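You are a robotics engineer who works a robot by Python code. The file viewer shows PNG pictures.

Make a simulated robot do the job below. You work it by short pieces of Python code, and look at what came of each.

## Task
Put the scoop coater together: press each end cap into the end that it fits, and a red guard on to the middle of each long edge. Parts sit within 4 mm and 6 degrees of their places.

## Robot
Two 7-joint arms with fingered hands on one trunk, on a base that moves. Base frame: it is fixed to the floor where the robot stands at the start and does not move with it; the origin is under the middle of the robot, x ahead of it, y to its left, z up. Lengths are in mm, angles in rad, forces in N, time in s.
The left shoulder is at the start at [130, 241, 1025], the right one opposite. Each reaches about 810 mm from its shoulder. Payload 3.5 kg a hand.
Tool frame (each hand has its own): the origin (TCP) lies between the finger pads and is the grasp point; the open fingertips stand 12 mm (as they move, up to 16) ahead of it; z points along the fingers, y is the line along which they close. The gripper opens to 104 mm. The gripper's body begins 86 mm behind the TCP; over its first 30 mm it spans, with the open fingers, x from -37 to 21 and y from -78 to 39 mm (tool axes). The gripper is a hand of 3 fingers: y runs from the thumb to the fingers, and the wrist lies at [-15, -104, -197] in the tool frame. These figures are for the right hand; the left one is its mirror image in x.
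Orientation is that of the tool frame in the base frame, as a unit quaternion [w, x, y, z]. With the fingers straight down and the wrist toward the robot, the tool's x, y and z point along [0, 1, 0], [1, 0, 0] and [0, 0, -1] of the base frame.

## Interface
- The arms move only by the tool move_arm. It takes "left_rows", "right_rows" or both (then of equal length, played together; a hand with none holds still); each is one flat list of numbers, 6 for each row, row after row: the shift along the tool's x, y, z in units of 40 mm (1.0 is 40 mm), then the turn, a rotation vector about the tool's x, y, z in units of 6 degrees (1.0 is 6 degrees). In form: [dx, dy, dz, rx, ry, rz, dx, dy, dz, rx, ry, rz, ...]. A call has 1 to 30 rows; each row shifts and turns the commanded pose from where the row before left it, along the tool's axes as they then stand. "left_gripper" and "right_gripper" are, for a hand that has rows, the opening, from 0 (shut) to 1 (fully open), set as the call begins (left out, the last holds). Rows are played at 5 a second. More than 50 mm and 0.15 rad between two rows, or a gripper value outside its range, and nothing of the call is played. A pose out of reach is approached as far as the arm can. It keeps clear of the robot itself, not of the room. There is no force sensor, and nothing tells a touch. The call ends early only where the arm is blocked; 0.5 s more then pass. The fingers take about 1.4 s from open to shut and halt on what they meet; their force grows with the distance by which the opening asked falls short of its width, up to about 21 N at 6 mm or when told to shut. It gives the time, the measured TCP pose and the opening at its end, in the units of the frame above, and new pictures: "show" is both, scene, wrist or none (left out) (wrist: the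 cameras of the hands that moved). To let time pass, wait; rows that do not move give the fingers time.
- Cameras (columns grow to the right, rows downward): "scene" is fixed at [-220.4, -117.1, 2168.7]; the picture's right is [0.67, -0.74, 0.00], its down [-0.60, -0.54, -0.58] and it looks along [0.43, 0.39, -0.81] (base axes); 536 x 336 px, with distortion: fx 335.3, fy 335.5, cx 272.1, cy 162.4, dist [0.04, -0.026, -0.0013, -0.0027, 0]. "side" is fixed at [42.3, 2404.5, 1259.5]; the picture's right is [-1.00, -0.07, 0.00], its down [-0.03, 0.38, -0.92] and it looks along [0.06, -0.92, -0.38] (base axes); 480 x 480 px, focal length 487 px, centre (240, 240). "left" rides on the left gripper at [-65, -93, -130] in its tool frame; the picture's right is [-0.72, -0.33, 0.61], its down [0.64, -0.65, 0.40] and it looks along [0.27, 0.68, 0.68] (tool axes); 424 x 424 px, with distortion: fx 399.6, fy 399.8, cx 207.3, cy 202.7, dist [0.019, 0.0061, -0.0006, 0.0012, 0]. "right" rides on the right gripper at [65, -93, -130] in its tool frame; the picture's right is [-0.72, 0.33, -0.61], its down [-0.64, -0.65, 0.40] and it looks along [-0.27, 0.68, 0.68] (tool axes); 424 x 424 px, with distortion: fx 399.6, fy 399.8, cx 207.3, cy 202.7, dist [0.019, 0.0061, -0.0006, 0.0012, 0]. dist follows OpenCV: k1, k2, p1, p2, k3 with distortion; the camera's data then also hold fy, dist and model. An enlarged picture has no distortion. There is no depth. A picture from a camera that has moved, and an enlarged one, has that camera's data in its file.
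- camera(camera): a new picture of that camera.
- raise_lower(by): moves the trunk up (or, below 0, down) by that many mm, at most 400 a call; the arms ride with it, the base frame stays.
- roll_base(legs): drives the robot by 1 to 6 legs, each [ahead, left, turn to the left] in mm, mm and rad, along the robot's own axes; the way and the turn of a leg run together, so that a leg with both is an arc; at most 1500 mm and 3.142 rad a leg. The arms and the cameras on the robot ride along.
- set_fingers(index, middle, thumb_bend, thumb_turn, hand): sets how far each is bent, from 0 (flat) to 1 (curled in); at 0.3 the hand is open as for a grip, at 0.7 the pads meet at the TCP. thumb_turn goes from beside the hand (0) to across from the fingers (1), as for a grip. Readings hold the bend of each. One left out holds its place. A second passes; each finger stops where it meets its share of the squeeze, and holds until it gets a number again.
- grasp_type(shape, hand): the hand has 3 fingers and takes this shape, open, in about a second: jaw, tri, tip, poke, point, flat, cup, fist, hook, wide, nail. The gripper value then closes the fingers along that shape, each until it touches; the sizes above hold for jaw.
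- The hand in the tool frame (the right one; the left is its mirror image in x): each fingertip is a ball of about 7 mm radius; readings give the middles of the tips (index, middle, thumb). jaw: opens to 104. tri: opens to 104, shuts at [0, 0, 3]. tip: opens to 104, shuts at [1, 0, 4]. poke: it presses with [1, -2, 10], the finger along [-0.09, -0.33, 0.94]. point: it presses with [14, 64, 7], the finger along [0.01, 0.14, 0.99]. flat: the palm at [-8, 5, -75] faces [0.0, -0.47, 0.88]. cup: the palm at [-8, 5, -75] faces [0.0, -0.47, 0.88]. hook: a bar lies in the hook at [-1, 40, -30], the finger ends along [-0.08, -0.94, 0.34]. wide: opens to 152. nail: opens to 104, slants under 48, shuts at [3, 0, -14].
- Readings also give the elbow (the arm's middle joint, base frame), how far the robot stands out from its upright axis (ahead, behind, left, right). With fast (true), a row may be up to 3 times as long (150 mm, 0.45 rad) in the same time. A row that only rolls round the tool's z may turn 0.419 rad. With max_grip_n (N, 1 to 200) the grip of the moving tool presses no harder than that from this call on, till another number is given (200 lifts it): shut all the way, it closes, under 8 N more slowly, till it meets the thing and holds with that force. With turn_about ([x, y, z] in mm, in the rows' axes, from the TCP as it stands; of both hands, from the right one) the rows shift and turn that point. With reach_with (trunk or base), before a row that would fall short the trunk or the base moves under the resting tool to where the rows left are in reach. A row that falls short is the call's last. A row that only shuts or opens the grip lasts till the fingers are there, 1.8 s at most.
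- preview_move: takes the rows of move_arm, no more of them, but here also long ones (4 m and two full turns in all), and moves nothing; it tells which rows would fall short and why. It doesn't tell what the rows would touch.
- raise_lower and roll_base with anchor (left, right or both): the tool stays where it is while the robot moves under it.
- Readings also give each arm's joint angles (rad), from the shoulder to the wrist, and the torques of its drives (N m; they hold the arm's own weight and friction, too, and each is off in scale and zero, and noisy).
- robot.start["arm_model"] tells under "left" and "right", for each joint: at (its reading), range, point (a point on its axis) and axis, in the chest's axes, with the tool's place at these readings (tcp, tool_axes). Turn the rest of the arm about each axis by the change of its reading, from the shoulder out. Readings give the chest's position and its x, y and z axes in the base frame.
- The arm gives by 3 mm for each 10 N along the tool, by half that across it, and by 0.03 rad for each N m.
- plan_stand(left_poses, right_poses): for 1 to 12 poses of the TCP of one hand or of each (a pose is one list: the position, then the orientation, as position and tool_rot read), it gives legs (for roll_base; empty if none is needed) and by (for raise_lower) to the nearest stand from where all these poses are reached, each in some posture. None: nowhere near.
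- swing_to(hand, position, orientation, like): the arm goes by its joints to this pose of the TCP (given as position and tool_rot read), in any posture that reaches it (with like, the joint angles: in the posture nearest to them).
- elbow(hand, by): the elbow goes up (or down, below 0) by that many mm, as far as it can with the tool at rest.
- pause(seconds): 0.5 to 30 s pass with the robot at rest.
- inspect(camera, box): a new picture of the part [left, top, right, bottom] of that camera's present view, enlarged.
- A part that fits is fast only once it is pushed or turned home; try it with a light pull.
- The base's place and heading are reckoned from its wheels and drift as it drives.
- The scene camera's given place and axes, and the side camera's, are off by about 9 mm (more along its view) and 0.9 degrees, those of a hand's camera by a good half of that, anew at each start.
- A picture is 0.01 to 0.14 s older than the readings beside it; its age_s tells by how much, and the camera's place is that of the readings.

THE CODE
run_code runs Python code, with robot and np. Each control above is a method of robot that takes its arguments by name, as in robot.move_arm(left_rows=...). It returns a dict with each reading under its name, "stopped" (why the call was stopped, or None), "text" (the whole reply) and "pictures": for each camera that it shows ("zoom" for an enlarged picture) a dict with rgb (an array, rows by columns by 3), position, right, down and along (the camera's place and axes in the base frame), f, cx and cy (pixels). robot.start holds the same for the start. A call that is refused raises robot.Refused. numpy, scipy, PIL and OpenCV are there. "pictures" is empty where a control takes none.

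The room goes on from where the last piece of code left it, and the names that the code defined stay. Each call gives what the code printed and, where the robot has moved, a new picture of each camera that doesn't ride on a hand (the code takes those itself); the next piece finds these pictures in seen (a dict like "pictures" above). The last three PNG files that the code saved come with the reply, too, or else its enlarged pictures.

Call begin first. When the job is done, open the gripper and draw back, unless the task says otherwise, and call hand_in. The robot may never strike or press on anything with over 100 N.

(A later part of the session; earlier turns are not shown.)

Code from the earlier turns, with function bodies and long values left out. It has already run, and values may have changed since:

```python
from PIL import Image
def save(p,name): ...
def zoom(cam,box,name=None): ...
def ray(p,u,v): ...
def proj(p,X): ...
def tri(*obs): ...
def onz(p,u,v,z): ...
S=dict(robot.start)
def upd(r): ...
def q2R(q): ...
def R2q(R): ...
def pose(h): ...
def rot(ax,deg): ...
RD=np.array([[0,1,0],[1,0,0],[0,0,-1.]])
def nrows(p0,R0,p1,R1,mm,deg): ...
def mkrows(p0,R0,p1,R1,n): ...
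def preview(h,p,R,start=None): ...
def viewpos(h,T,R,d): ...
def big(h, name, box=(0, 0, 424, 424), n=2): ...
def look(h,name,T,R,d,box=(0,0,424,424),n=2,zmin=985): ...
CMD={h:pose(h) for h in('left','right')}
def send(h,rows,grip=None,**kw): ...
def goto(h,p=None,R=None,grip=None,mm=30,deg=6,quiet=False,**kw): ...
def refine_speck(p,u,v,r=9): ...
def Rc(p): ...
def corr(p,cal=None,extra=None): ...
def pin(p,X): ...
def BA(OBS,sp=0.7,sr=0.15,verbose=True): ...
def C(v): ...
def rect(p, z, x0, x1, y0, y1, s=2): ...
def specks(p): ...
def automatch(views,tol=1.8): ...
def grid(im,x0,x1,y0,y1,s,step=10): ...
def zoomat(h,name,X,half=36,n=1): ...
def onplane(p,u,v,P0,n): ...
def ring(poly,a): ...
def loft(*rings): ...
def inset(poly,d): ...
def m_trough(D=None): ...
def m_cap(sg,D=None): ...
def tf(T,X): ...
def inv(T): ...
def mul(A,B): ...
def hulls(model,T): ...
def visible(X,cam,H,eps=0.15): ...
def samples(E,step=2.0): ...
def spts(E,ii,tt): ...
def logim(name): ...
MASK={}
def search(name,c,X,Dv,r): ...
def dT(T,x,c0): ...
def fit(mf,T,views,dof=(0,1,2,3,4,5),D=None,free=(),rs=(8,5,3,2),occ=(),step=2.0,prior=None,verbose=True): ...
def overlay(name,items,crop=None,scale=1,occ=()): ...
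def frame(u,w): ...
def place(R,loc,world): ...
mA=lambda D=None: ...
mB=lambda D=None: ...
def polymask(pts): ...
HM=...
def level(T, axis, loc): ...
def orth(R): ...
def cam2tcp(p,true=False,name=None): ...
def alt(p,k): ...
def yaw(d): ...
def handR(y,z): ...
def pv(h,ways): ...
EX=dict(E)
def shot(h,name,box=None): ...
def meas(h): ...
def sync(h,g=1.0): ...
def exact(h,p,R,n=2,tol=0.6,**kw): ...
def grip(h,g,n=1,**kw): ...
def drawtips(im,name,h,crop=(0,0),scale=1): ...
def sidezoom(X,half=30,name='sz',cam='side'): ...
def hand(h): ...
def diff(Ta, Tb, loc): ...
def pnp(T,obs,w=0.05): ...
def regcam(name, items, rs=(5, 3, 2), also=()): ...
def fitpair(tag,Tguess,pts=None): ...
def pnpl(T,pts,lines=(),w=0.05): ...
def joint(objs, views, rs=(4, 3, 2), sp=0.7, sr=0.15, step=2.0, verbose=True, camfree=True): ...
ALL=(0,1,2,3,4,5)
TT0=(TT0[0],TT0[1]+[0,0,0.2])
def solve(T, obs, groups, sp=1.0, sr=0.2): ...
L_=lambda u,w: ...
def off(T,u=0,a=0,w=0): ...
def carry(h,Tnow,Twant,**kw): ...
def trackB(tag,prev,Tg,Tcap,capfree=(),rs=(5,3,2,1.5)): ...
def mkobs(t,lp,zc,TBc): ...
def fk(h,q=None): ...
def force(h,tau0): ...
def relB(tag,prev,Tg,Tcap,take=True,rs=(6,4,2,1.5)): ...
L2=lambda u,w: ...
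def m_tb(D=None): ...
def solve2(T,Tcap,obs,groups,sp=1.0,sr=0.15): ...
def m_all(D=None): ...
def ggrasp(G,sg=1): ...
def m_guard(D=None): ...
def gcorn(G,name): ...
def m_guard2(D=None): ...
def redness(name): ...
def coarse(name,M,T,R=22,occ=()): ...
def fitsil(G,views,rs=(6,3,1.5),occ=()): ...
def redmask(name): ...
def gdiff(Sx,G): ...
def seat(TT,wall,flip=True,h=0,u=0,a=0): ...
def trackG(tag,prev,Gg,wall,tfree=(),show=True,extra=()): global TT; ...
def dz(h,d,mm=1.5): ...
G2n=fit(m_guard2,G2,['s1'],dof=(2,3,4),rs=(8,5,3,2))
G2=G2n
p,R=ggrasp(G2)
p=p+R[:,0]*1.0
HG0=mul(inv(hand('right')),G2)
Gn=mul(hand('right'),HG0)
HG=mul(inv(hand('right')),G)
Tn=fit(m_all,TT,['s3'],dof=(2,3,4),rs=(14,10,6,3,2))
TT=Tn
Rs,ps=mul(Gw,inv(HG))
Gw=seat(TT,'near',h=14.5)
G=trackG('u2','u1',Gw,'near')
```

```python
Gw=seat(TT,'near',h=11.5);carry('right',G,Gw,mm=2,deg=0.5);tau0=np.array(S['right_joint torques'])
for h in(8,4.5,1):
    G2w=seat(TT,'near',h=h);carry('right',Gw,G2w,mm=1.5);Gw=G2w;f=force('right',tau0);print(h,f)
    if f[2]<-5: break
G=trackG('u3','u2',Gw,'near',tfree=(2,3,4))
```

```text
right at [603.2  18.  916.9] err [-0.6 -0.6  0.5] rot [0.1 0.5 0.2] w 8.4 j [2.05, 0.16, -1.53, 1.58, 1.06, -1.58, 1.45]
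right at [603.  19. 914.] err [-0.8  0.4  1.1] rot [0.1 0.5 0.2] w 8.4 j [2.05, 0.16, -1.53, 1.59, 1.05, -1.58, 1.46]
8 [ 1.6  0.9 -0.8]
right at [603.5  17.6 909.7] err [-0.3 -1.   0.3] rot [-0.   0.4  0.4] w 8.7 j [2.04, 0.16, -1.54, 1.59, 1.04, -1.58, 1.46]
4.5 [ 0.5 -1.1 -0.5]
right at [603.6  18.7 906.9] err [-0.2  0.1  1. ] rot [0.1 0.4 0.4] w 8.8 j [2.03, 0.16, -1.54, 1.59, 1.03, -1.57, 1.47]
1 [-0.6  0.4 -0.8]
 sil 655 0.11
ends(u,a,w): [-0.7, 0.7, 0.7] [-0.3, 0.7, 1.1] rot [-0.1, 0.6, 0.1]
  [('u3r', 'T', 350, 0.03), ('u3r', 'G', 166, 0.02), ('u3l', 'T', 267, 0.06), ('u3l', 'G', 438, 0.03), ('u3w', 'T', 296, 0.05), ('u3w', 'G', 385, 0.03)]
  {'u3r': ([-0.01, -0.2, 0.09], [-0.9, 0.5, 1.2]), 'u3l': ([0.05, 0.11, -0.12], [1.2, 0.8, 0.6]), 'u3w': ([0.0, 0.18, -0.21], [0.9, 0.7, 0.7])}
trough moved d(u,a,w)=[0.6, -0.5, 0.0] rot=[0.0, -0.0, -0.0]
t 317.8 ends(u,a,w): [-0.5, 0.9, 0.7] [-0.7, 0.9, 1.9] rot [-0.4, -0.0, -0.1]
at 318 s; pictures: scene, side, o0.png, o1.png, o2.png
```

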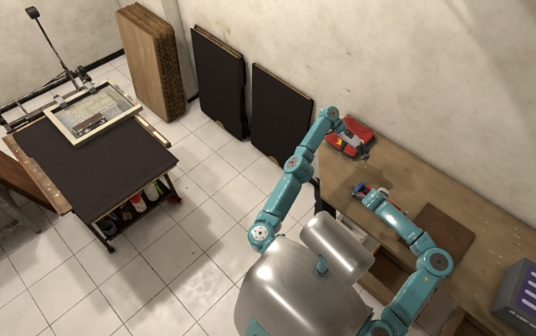

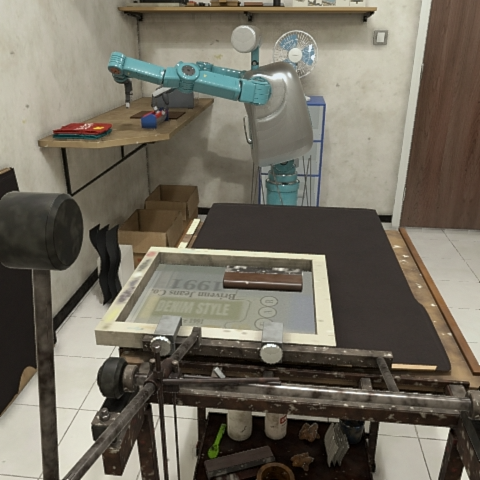

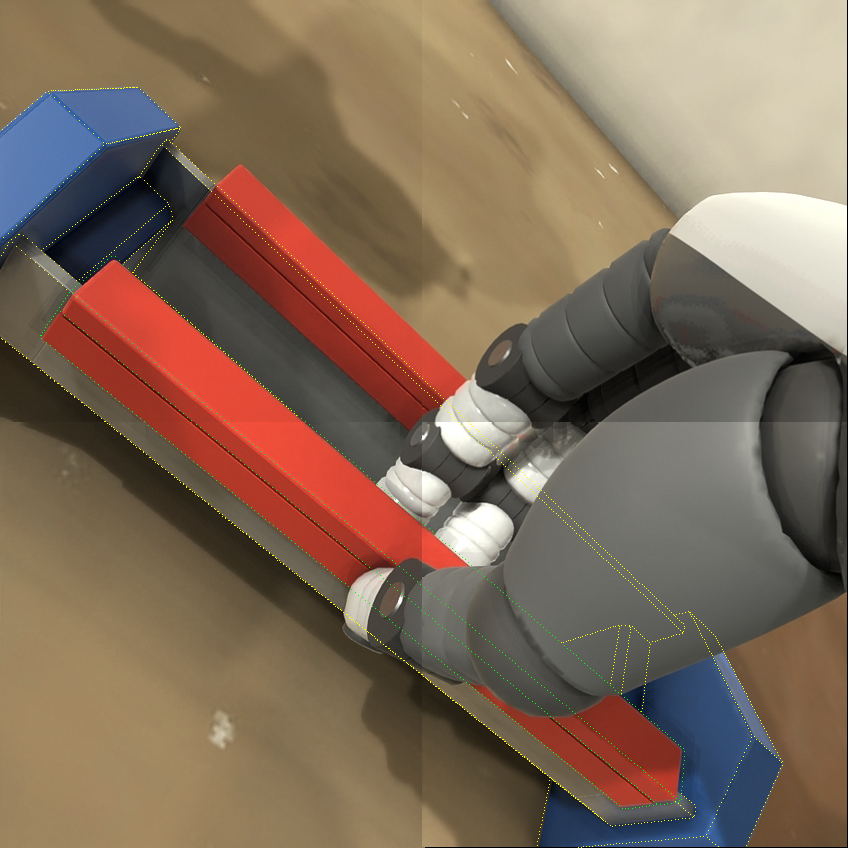

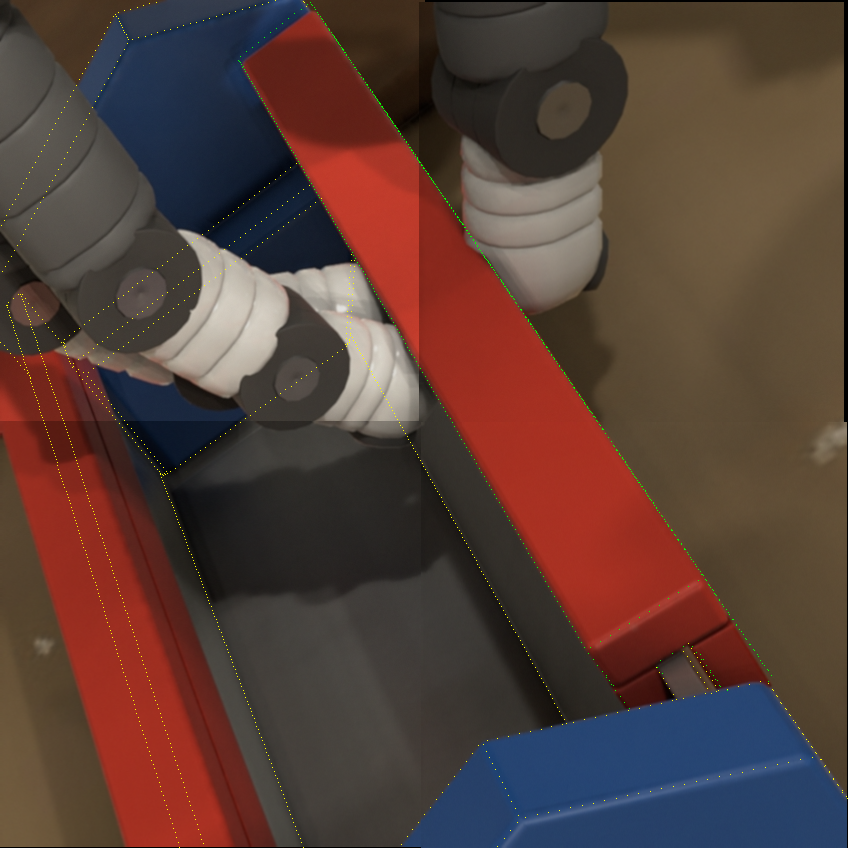

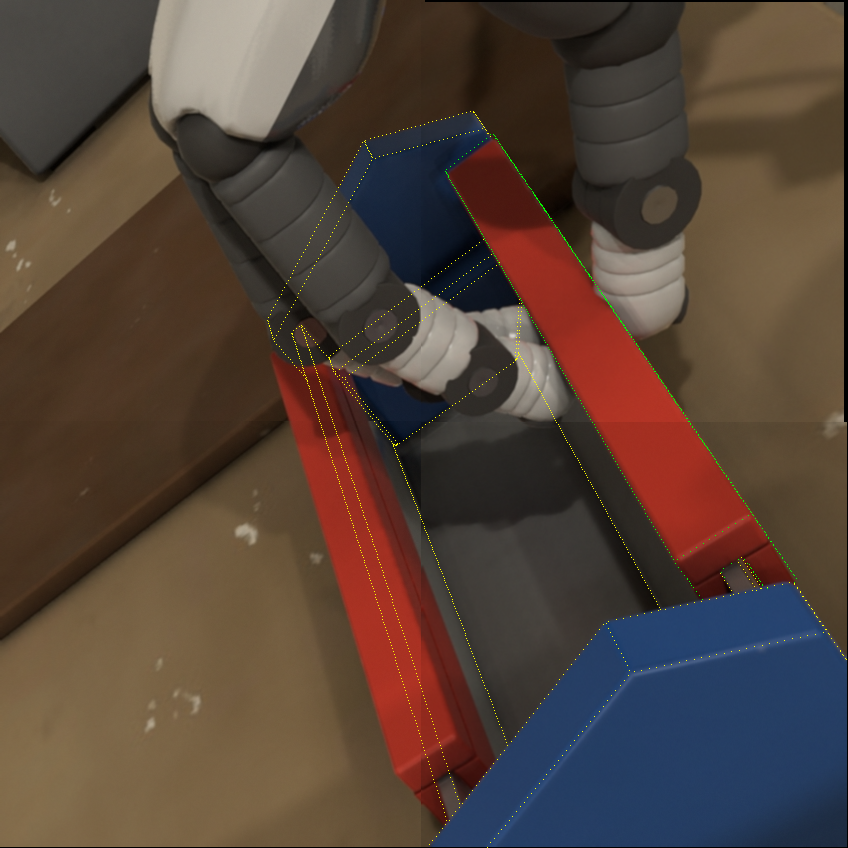

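```python
for d in(-2.5,-2.5,-2.5,-2.5,-2.5):
    if dz('right',d)[2]<-14: break
zoomat('left','u4a',tf(TT,[58.5,-70,52]),36,2)
zc=CMD['right'][0][2]
dz('right',904-zc,2.5);dz('right',4);dz('right',4)
upd(robot.pause(seconds=0.5))
zoomat('left','u4b',tf(TT,[58.5,-70,52]),36,2)
sidezoom(tf(TT,[30,0,40]),25)
```

```text
z 905.4 cmd 903.4 F [-0.2 -0.3 -1.4]
z 905.1 cmd 900.9 F [ 0.7 -0.4 -3.9]
z 904.6 cmd 898.4 F [ 0.4 -0.5 -8.4]
z 904.4 cmd 895.9 F [  0.3   1.7 -10.6]
z 903.4 cmd 893.4 F [ -0.8  -1.3 -15. ]
z 903.9 cmd 904.0 F [ 1.7  1.2 -2.5]
z 909.1 cmd 908.0 F [ 0.7 -0.8  2.9]
z 912.4 cmd 912.0 F [1.3 0.5 2.5]
at 325 s; pictures: scene, side, u4a.png, u4b.png, sz.png
```

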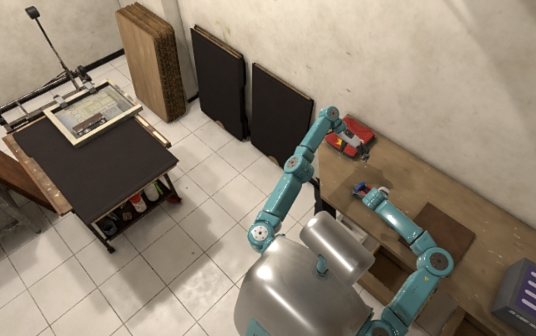

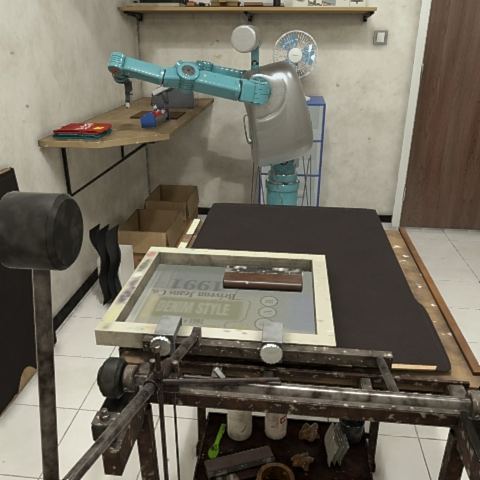

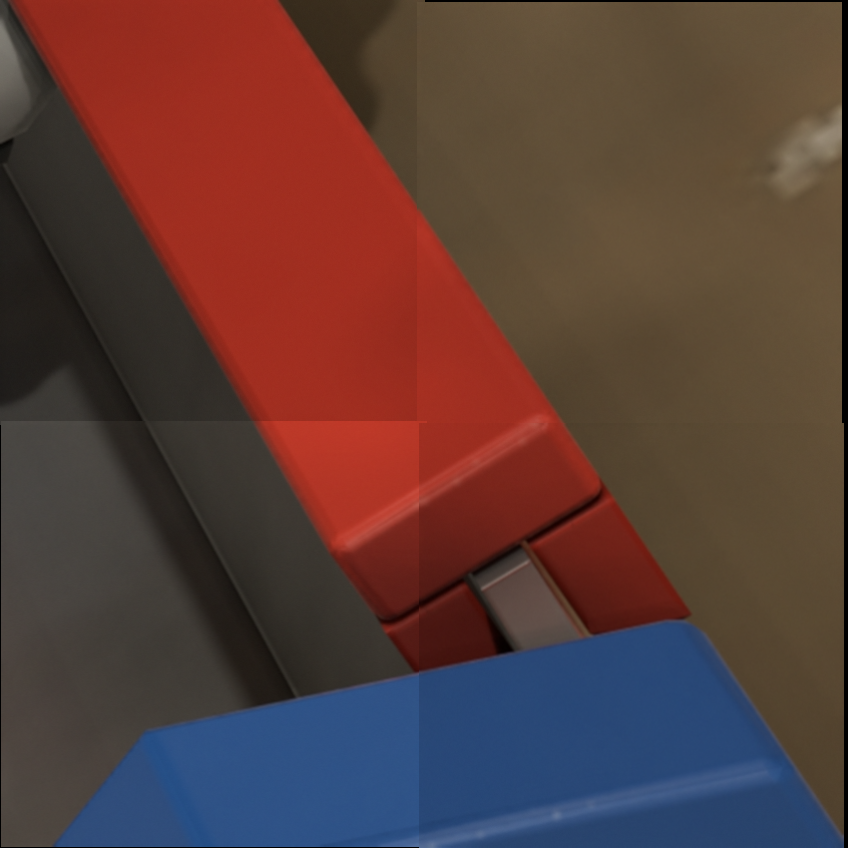

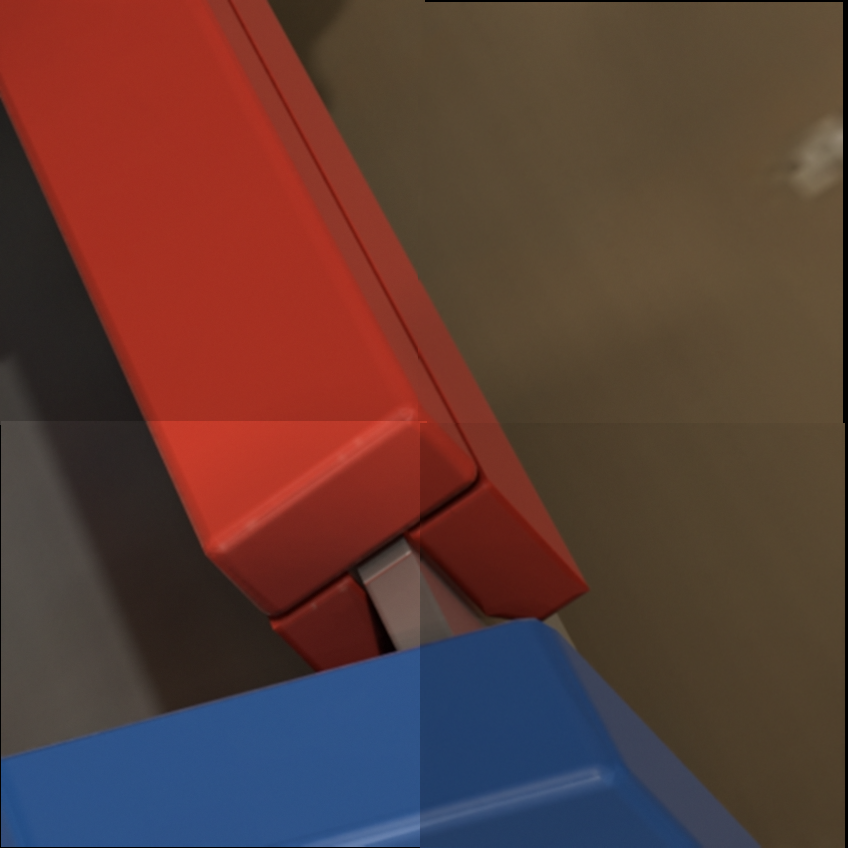

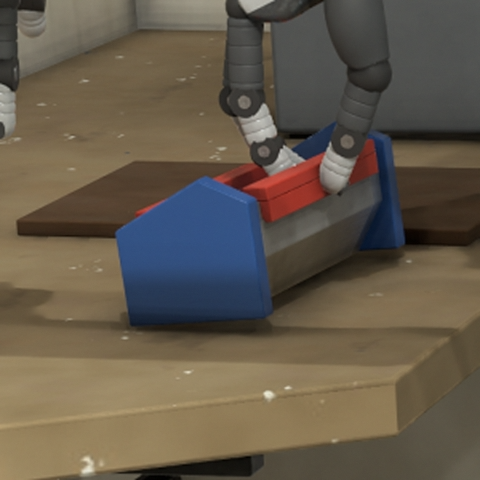

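```python
dz('right',-5,2);dz('right',-5,2)
grip('right',0.3)
p0,R0=CMD['right'];goto('right',p0+[0,0,90],R0,mm=12)
goto('right',None,None,grip=1.0)
look('right','f1',[635,-10,885],rot('z',45)@rot('y',5)@RD,370);MASK['f1']=HM['right']
look('right','f2',[635,40,885],rot('z',10)@rot('y',0)@RD,360);MASK['f2']=HM['right']
goto('right',[540,-250,1060],yaw(20))
big('left','f3',(212,0,424,212),2)
```

```text
z 907.5 cmd 907.0 F [ 0.6 -1.6  1.5]
z 904.6 cmd 902.0 F [ 1.2 -0.5 -5. ]
right w 31.3 [[6.8, 22.0, 4.0], [-10.6, 22.1, 3.3], [0.5, -23.9, 3.4]] [0.59, 0.59, 0.58, 1.0]
right at [602.4  16.7 991.6] err [-1.4 -1.9 -0.4] rot [ 0.1  0.2 -0.1] w 31.6 j [2.17, 0.13, -1.44, 1.49, 1.16, -1.66, 1.36]
right at [602.4  16.6 991.5] err [-1.4 -2.  -0.5] rot [ 0.1  0.2 -0.1] w 97.4 j [2.17, 0.13, -1.44, 1.49, 1.16, -1.66, 1.36]
right at [ 581.8 -150.5 1043.8] err [ 1.5  1.1 -1. ] rot [ 0.  -0.1  0.3] w 97.5 j [2.12, 0.65, -1.19, 1.53, 1.68, -1.55, 0.15]
f1 [  65.7  -93.8 -130.3]
right at [ 500.8  -45.4 1025.8] err [-1.6  0.5  1.2] rot [-0.2 -0.1  0.1] w 97.5 j [2.26, 0.45, -1.31, 1.96, 1.42, -1.68, 1.32]
f2 [  64.4  -93.1 -130.1]
right at [ 540.1 -249.3 1057.2] err [ 0.1  0.7 -2.8] rot [0.1 0.2 0.1] w 97.5 j [2.17, 0.99, -1.15, 1.85, 1.58, -1.6, 0.54]
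at 344 s; pictures: scene, side, f1.png, f2.png, f3.png
```

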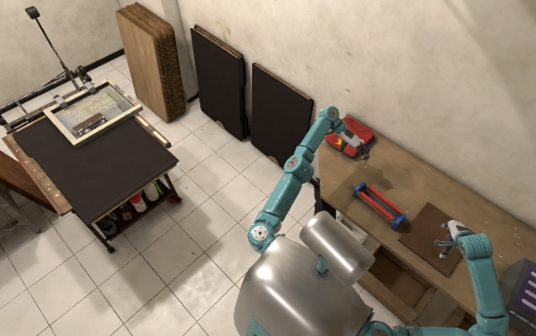

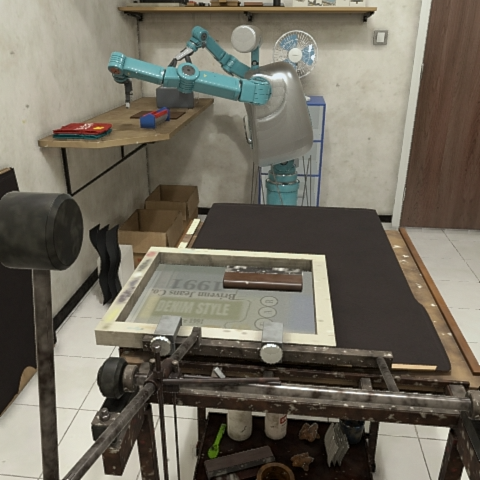

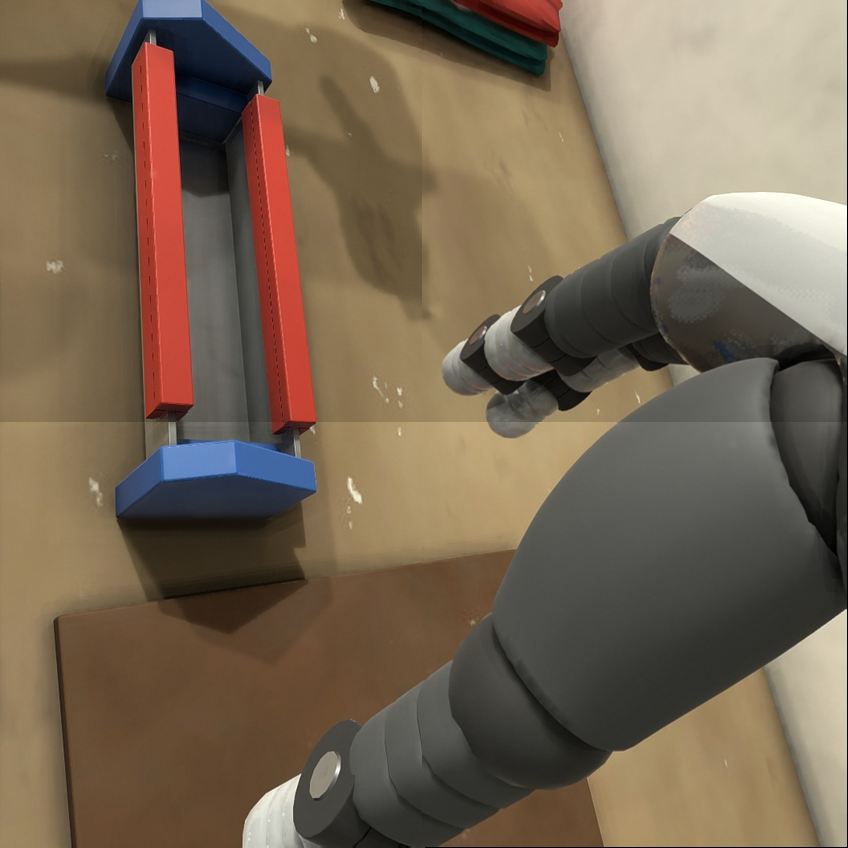

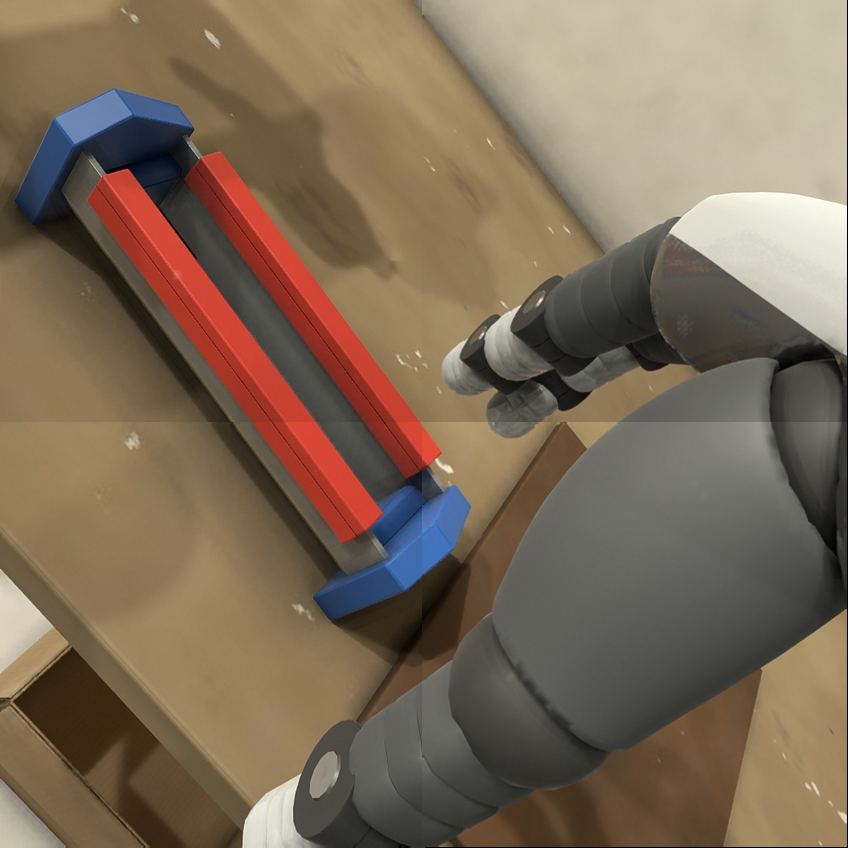

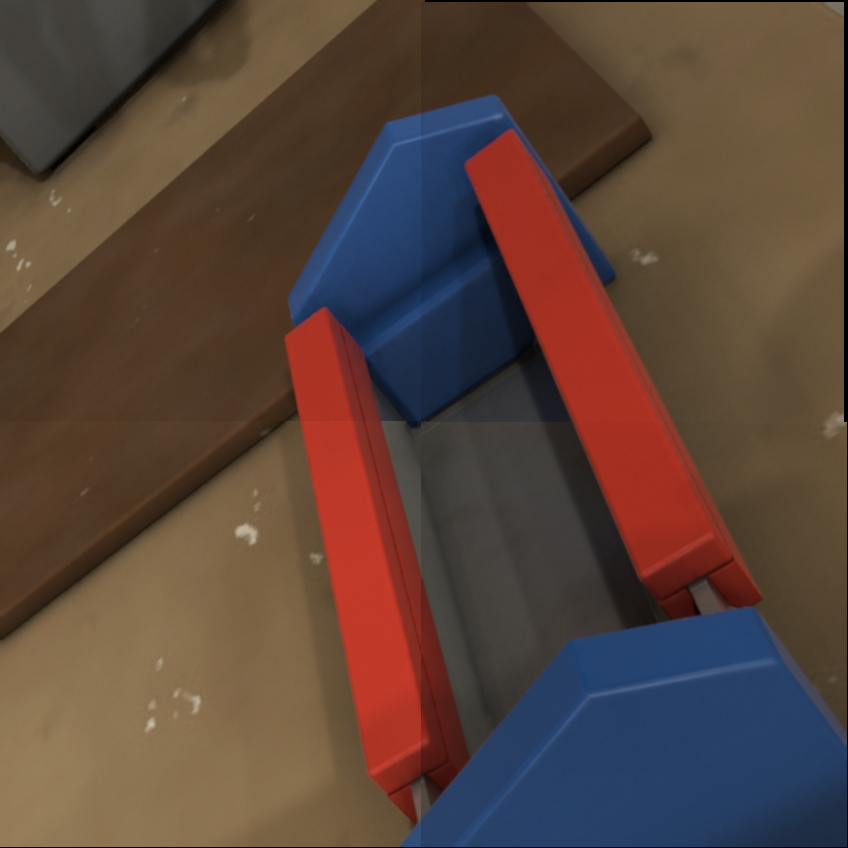

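```python
EX['f3']=EX['u3w'].copy()
Tf=pnpl(TT,[('f2',[40.8,-112.9,67.5],(114,89)),('f2',[64.8,-112.9,0],(16,201)),('f2',[-4.8,-100,45.4],(194,130)),('f2',[64.8,112.9,0],(332,620)),('f2',[-4.8,112.9,45.4],(470,508)),('f1',[64.8,112.9,0],(117,517)),('f1',[-4.8,112.9,45.4],(316,490)),('f3',[64.8,112.9,55.4],(497,95))],w=0.1)
Tf=level(Tf,2,[30,0,30]);Tf[1][2]=850.5
def m_full(D=None):
    E,Pp=m_all();E=list(E);Pp=list(Pp)
    for wall in('far','near'):
        Sx=seat((np.eye(3),np.zeros(3)),wall);g=m_guard2();E+=[(tf(Sx,a),tf(Sx,b)) for a,b in g[0]];Pp+=[tf(Sx,p) for p in g[1]]
    return E,Pp
V=['f1','f2','f3']
Tf=joint({'T':dict(m=m_full,T=Tf,dof=ALL)},V,rs=(5,3,2),sp=1.0)['T']['T'];print('on bench vs start',diff(TT0,Tf,[30,0,0]))
o=joint({'T':dict(m=m_trough,T=Tf,dof=ALL),'A':dict(m=mA,T=Tf,dof=ALL),'B':dict(m=mB,T=Tf,dof=ALL),'F':dict(m=m_guard2,T=seat(Tf,'far'),dof=ALL),'N':dict(m=m_guard2,T=seat(Tf,'near'),dof=ALL)},V,rs=(3,2),sp=1.0,verbose=False)
print('trough',diff(Tf,o['T']['T'],[30,0,20]))
print('cap left',diff(Tf,o['A']['T'],[30,-100,20]));print('cap right',diff(Tf,o['B']['T'],[30,100,20]))
print('far guard',gdiff(seat(Tf,'far'),o['F']['T']));print('near guard',gdiff(seat(Tf,'near'),o['N']['T']))
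Image.fromarray(overlay('f2',[(m_full(),Tf)],(0,70,490,640),2)).save('o0.png')
Image.fromarray(overlay('f1',[(m_full(),Tf)],(70,0,360,540),2)).save('o1.png')
print('tray corners',onz(C('f1'),57,619,859.5),onz(C('f2'),565,422,859.5))
```

```text
res [-0.6  0.7 -0.6  1.9  2.2 -1.7 -4.2 -1.1  0.8 -3.  -1.3  1.6  0.2  1.3 -2.  -1.1]
  [('f1', 'T', 904, 0.14), ('f2', 'T', 815, 0.1), ('f3', 'T', 628, 0.11)]
  {'f1': ([-0.01, 0.08, 0.04], [-0.6, -0.3, 0.1]), 'f2': ([0.08, -0.06, 0.01], [0.6, -0.0, 0.4]), 'f3': ([0.11, -0.02, -0.11], [-0.1, -0.3, -0.2])}
on bench vs start d(u,a,w)=[4.2, -8.8, 1.3] rot=[0.1, -0.1, -4.6]
trough d(u,a,w)=[-0.5, 0.2, -1.0] rot=[-0.0, 0.1, -0.0]
cap left d(u,a,w)=[-0.4, -0.3, -0.5] rot=[0.1, 0.4, 0.2]
cap right d(u,a,w)=[-0.3, 0.4, -0.5] rot=[0.1, 0.2, -0.1]
far guard ends(u,a,w): [0.0, 0.1, -0.7] [0.7, 0.1, -0.5] rot [-0.1, -0.2, 0.2]
near guard ends(u,a,w): [0.1, 0.0, -0.5] [-0.1, 0.0, -0.5] rot [-0.0, 1.0, -0.1]
tray corners [ 554.6 -131.6  859.5] [ 802.3 -139.7  859.5]
at 344 s; pictures: o0.png, o1.png
```

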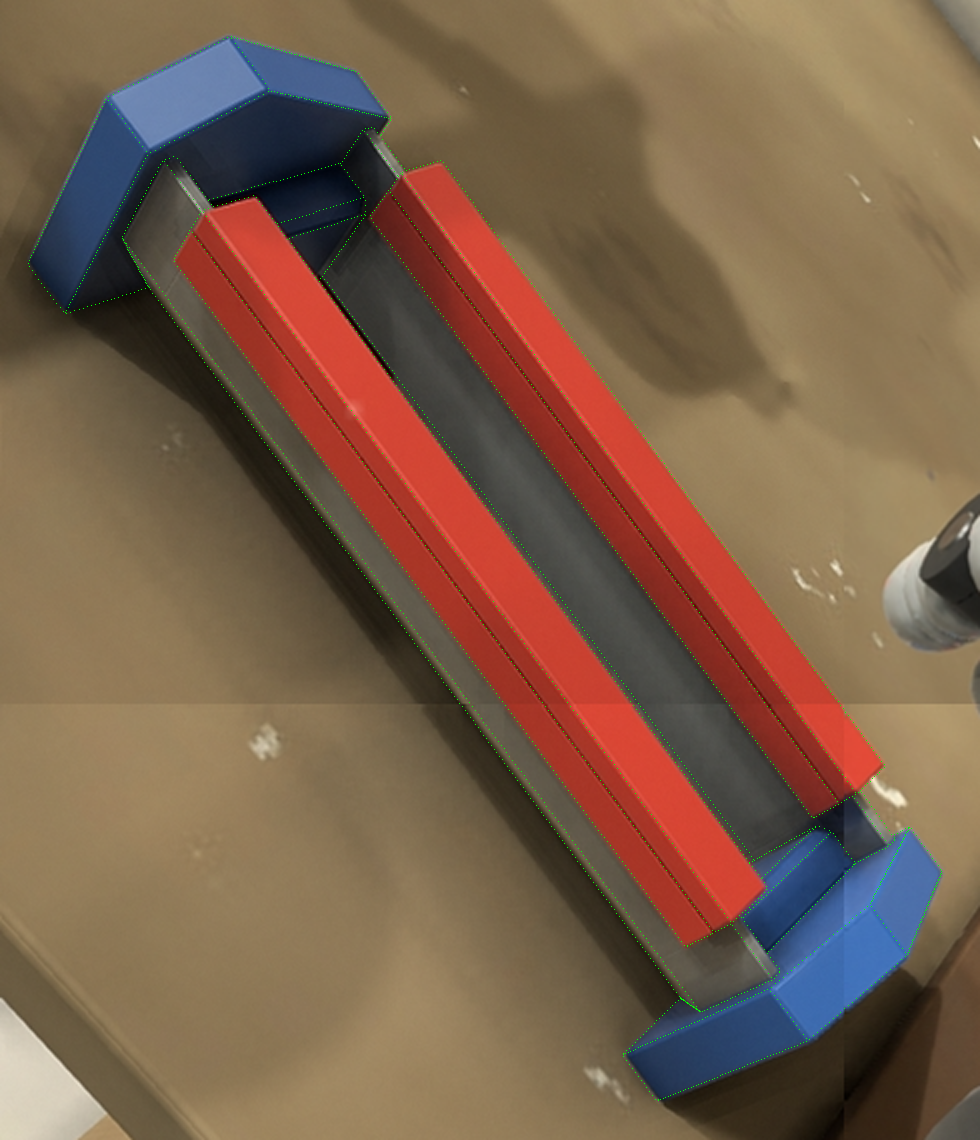

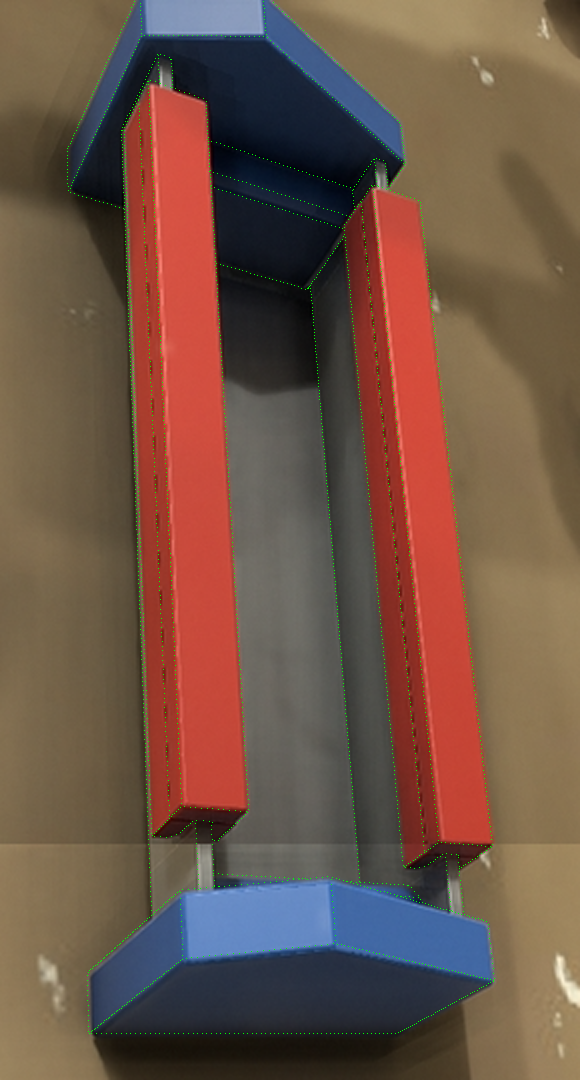

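```python
sync('left')
goto('left',[620,230,1040],rot('z',-60)@rot('y',-8)@RD,mm=20)
goto('left',[480,260,1090],yaw(-15),grip=1.0)
goto('right',[470,-330,1090],yaw(10),grip=1.0)
upd(robot.pause(seconds=2))
zoom('scene',[315,105,536,300],'end1');sidezoom([633,10,890],40,'end2')
print(S['left_grip_width'],S['right_grip_width'])
```

```text
left at [ 620.7  229.5 1038.6] err [ 0.7 -0.5 -1.4] rot [-0.1  0.2  0.1] w 104.0 j [1.85, 0.75, -0.86, 1.32, 1.74, -1.55, -0.42]
left at [ 482.4  258.8 1087.6] err [ 2.4 -1.2 -2.4] rot [-0.1  0.3 -0.3] w 104.0 j [2.16, 1.01, -0.92, 1.96, 1.64, -1.84, 0.71]
right at [ 470.8 -332.  1091. ] err [ 0.8 -2.   1. ] rot [-0.1 -0.2 -0. ] w 97.5 j [2.25, 1.22, -1.04, 1.95, 1.67, -1.8, 0.59]
104.0 97.5
at 355 s; pictures: scene, side, end1.png, end2.png
```

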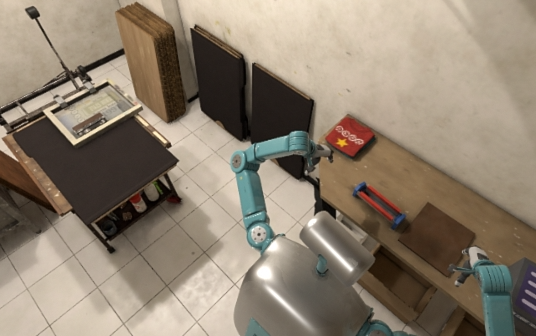

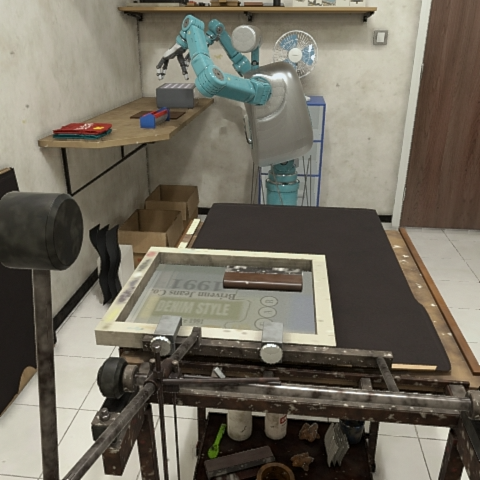

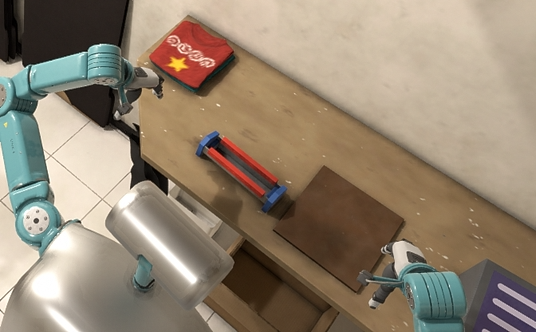

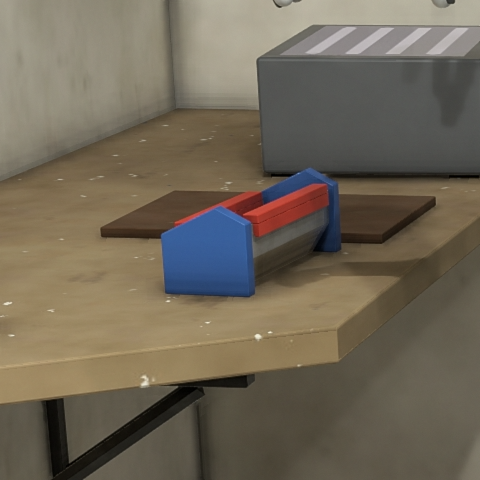

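Request:
hand_in()

```text
Handed in.
```

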